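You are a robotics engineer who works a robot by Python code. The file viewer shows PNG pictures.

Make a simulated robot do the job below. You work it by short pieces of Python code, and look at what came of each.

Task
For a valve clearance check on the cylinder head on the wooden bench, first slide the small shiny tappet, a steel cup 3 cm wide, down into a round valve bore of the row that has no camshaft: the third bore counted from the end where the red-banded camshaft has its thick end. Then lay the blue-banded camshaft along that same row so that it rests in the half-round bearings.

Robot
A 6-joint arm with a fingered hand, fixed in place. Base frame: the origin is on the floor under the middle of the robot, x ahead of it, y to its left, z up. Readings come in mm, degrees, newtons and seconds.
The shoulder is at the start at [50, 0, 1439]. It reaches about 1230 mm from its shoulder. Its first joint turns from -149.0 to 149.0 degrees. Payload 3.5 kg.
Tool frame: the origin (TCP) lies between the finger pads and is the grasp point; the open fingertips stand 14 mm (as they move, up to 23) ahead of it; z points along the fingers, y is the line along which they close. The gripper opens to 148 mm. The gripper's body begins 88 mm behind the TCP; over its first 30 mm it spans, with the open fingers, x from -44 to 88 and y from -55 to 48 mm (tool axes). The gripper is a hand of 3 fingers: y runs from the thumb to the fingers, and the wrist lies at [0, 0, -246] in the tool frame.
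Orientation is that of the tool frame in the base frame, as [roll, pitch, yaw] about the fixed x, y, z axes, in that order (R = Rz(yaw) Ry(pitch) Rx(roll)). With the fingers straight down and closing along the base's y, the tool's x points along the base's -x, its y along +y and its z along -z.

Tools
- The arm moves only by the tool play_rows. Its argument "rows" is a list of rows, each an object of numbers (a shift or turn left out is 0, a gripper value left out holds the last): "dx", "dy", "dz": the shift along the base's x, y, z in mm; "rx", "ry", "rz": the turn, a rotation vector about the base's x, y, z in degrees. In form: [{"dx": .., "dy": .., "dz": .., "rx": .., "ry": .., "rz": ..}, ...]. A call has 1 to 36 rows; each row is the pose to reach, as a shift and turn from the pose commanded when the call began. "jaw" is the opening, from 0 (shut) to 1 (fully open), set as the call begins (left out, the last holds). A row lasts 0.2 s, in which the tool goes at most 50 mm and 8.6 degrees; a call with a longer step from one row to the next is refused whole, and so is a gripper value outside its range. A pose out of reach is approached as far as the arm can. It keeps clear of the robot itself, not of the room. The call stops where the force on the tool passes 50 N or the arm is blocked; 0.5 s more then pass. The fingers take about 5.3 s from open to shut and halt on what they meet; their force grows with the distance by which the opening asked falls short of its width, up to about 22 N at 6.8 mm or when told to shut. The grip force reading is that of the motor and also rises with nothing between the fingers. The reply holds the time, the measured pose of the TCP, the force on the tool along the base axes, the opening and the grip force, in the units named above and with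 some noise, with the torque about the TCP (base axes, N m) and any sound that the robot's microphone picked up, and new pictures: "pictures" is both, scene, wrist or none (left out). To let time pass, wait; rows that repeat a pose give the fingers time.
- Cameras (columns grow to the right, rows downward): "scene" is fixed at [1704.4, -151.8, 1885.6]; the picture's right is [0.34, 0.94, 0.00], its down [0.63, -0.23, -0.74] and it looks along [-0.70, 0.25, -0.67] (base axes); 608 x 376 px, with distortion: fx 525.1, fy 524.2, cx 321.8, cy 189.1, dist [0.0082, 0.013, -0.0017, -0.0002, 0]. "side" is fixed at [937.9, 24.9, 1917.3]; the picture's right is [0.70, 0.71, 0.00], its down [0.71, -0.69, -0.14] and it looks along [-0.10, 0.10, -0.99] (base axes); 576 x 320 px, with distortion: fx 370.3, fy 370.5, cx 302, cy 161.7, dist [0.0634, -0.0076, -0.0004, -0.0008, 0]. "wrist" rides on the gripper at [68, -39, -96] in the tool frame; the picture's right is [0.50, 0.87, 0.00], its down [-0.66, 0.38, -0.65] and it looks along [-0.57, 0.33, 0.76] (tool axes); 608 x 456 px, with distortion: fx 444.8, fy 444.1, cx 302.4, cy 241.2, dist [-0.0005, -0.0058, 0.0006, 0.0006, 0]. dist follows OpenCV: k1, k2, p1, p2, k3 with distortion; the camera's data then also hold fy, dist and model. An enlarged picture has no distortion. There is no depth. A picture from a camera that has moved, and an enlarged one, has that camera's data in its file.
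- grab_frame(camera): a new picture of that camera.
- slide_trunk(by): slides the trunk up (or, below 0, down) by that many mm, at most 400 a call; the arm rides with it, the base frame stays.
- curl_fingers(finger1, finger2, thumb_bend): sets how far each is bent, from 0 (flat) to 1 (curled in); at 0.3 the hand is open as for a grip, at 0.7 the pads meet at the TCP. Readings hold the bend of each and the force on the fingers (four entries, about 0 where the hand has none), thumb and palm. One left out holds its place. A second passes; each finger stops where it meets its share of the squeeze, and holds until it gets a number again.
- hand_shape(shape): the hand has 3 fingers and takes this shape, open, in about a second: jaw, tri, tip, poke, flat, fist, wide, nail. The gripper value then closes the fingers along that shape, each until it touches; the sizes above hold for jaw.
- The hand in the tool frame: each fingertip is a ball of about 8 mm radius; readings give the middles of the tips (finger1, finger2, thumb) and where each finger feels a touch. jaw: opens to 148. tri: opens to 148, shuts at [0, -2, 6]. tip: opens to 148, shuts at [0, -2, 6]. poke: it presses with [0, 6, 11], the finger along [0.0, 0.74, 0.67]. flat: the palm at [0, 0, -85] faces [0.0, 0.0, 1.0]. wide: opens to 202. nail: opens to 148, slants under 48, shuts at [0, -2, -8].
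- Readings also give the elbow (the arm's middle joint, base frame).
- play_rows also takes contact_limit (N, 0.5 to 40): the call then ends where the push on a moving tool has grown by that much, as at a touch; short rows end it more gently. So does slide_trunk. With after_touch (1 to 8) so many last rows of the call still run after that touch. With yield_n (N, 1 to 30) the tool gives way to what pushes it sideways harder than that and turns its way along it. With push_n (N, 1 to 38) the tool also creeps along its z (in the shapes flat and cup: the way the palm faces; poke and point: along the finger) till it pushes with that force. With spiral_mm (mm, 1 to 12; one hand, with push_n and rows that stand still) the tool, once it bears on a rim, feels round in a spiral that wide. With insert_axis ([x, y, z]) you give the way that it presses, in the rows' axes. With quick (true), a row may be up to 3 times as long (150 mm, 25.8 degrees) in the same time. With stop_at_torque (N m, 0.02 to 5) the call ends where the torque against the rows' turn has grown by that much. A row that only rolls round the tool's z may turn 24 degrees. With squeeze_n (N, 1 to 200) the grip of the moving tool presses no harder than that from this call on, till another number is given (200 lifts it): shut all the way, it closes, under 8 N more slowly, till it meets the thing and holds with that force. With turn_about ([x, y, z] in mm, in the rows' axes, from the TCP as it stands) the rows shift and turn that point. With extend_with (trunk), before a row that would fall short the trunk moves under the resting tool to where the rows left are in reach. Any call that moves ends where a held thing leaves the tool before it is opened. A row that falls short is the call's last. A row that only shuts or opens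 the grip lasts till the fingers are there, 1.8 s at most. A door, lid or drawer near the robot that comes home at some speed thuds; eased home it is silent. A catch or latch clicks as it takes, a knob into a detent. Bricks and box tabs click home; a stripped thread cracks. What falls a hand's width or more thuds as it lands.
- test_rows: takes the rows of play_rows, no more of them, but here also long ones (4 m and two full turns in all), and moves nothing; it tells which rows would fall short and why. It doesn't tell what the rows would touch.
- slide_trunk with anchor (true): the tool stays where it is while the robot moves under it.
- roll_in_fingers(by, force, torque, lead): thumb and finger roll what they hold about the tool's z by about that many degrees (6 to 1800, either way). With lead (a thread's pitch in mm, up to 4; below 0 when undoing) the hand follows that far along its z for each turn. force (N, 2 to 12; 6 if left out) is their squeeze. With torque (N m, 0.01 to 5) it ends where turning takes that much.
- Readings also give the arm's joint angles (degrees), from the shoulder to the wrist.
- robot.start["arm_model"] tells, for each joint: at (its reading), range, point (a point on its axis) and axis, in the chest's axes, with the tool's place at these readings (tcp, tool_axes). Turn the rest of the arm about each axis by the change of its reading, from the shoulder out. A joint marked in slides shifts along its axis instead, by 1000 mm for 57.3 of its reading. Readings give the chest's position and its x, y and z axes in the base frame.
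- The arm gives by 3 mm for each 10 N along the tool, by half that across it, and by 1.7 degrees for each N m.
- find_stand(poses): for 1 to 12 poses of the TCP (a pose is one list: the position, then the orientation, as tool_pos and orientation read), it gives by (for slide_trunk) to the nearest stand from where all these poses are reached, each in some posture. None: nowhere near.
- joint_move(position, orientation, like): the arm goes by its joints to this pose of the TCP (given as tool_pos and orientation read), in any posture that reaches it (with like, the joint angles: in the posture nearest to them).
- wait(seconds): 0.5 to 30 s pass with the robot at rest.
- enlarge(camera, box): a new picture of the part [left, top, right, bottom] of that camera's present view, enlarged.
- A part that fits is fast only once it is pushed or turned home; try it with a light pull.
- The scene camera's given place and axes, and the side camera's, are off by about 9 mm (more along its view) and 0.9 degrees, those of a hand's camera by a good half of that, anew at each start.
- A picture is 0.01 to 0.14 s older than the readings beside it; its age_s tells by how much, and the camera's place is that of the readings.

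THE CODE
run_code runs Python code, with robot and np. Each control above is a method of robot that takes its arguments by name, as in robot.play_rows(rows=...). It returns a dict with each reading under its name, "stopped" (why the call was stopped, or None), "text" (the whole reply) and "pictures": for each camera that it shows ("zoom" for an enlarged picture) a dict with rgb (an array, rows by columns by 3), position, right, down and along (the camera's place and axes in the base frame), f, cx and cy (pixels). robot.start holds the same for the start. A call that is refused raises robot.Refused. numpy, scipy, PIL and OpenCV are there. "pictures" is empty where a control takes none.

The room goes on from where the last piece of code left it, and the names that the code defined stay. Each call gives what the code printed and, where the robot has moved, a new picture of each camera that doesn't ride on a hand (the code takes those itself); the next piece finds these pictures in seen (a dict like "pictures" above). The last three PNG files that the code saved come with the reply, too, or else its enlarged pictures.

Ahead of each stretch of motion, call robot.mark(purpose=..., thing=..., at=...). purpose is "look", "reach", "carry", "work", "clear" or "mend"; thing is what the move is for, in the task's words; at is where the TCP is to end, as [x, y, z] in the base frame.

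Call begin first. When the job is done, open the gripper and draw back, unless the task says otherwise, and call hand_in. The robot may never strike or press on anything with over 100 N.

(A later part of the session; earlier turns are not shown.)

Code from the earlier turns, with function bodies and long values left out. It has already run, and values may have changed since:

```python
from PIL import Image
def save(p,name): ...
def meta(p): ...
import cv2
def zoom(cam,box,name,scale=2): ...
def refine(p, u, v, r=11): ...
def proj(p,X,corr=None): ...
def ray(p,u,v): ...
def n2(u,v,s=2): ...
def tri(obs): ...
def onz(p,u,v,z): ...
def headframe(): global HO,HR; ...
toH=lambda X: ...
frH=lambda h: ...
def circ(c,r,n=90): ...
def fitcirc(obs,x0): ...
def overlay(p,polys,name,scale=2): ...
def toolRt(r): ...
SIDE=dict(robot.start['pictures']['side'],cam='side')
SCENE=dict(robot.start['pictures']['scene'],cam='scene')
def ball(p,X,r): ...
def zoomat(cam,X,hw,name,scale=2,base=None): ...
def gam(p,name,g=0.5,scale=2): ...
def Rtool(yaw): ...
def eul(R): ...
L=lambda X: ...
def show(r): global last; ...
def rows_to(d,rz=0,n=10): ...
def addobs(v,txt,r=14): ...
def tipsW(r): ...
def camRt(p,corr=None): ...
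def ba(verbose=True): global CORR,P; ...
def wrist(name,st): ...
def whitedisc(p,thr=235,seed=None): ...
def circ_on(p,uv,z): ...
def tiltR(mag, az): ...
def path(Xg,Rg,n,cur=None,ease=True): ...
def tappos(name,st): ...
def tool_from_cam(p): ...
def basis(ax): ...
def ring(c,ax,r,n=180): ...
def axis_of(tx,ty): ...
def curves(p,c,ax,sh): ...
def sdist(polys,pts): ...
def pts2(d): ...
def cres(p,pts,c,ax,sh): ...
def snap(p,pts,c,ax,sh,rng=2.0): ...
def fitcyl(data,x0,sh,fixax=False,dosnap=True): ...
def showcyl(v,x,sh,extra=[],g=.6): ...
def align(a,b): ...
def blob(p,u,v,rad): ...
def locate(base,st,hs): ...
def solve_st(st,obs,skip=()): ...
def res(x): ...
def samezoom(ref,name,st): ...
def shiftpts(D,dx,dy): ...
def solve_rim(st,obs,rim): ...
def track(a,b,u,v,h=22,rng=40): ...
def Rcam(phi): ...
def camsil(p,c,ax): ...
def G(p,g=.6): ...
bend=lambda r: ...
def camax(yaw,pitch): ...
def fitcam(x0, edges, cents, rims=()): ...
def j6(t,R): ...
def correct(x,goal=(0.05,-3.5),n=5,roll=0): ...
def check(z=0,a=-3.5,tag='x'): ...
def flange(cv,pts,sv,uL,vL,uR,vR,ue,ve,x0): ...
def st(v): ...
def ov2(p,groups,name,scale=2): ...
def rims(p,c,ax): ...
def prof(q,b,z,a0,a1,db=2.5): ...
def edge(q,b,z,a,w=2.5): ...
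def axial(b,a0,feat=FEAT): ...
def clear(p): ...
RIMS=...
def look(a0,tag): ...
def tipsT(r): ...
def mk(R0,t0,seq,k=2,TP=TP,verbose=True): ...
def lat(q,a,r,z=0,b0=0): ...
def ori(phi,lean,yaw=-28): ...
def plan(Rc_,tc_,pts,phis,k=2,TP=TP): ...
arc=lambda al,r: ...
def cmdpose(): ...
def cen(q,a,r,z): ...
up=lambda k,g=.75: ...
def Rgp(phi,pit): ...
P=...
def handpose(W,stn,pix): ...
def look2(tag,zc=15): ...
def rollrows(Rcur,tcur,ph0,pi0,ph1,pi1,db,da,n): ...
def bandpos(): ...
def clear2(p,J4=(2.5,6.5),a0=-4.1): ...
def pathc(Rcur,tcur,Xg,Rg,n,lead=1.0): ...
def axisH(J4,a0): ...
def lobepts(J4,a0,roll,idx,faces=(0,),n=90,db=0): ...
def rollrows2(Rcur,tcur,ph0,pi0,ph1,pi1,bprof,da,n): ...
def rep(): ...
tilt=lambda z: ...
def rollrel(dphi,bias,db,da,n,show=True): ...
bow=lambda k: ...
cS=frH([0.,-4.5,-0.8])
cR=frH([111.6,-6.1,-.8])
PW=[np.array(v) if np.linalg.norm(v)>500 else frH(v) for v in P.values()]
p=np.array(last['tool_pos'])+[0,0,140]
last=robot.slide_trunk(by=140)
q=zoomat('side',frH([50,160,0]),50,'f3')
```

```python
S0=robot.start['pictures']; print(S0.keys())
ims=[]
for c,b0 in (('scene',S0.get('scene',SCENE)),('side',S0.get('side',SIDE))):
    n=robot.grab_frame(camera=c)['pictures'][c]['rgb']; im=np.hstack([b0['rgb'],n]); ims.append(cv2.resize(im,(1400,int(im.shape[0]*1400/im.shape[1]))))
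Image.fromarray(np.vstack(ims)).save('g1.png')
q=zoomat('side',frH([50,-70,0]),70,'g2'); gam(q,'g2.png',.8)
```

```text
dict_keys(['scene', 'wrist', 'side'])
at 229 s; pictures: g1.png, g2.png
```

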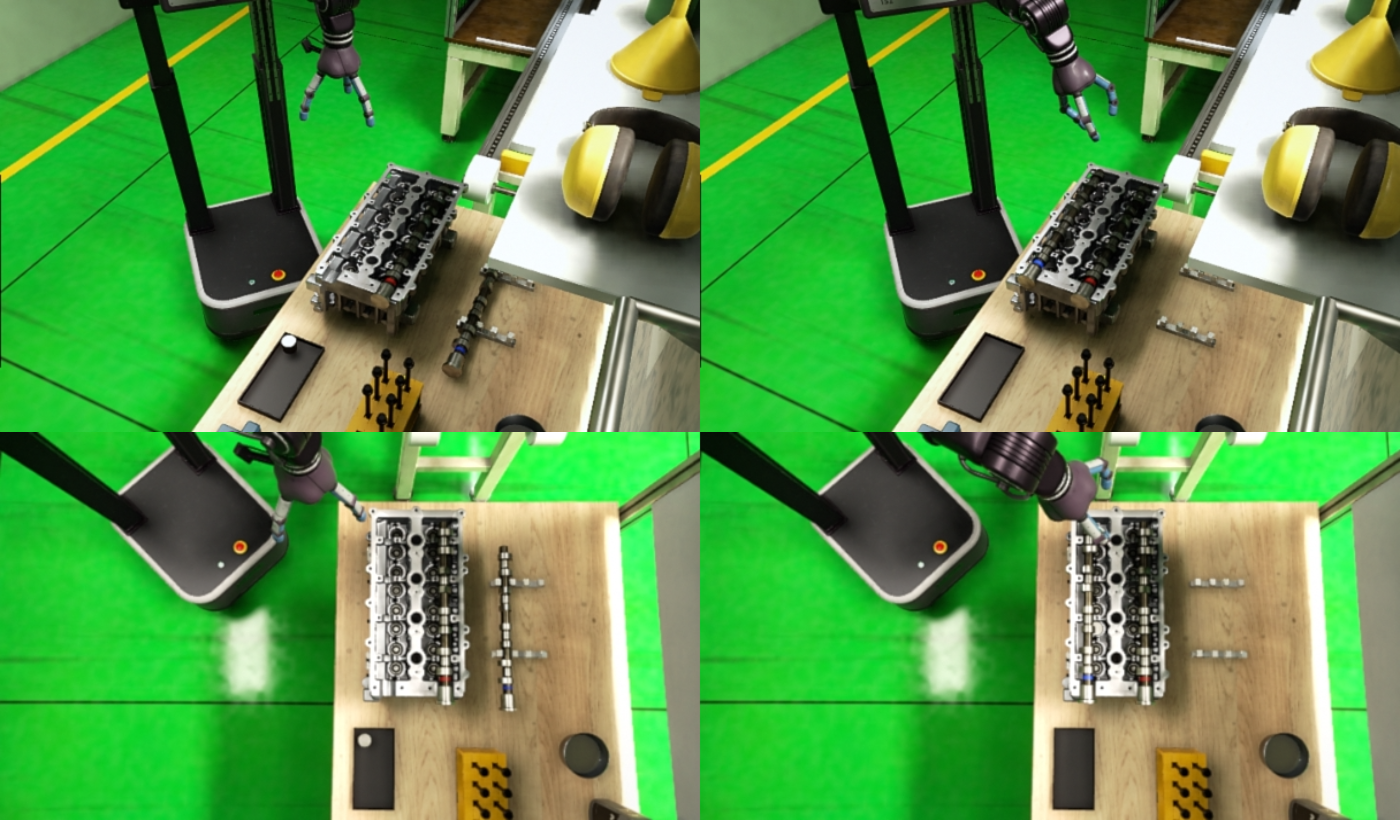

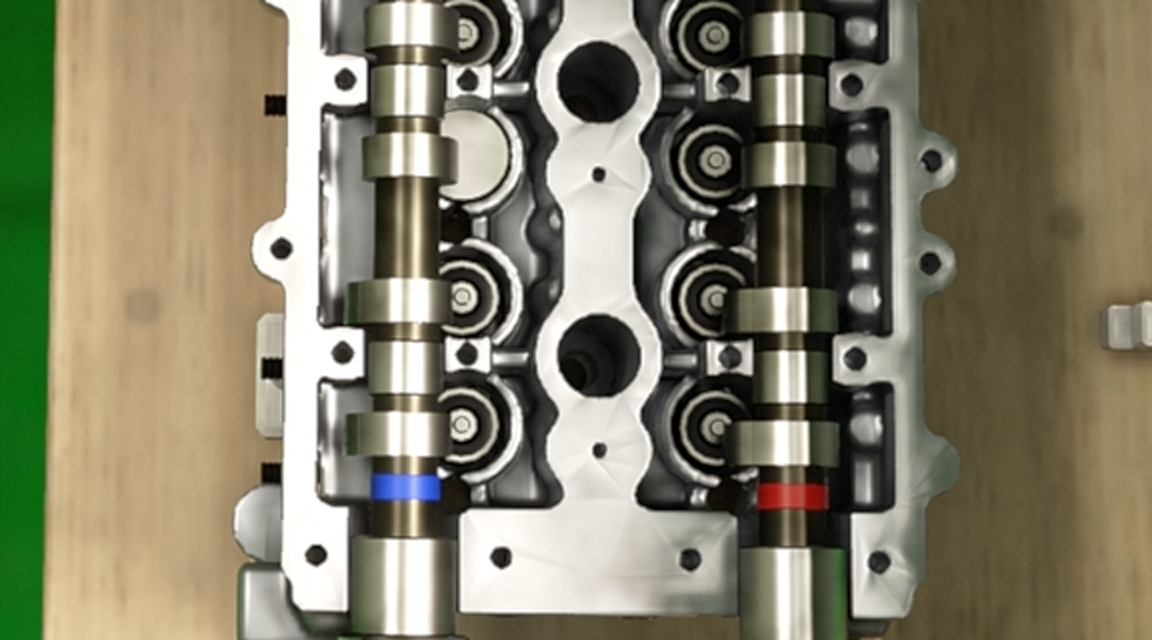

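Request:
hand_in()

```text
Handed in.
```

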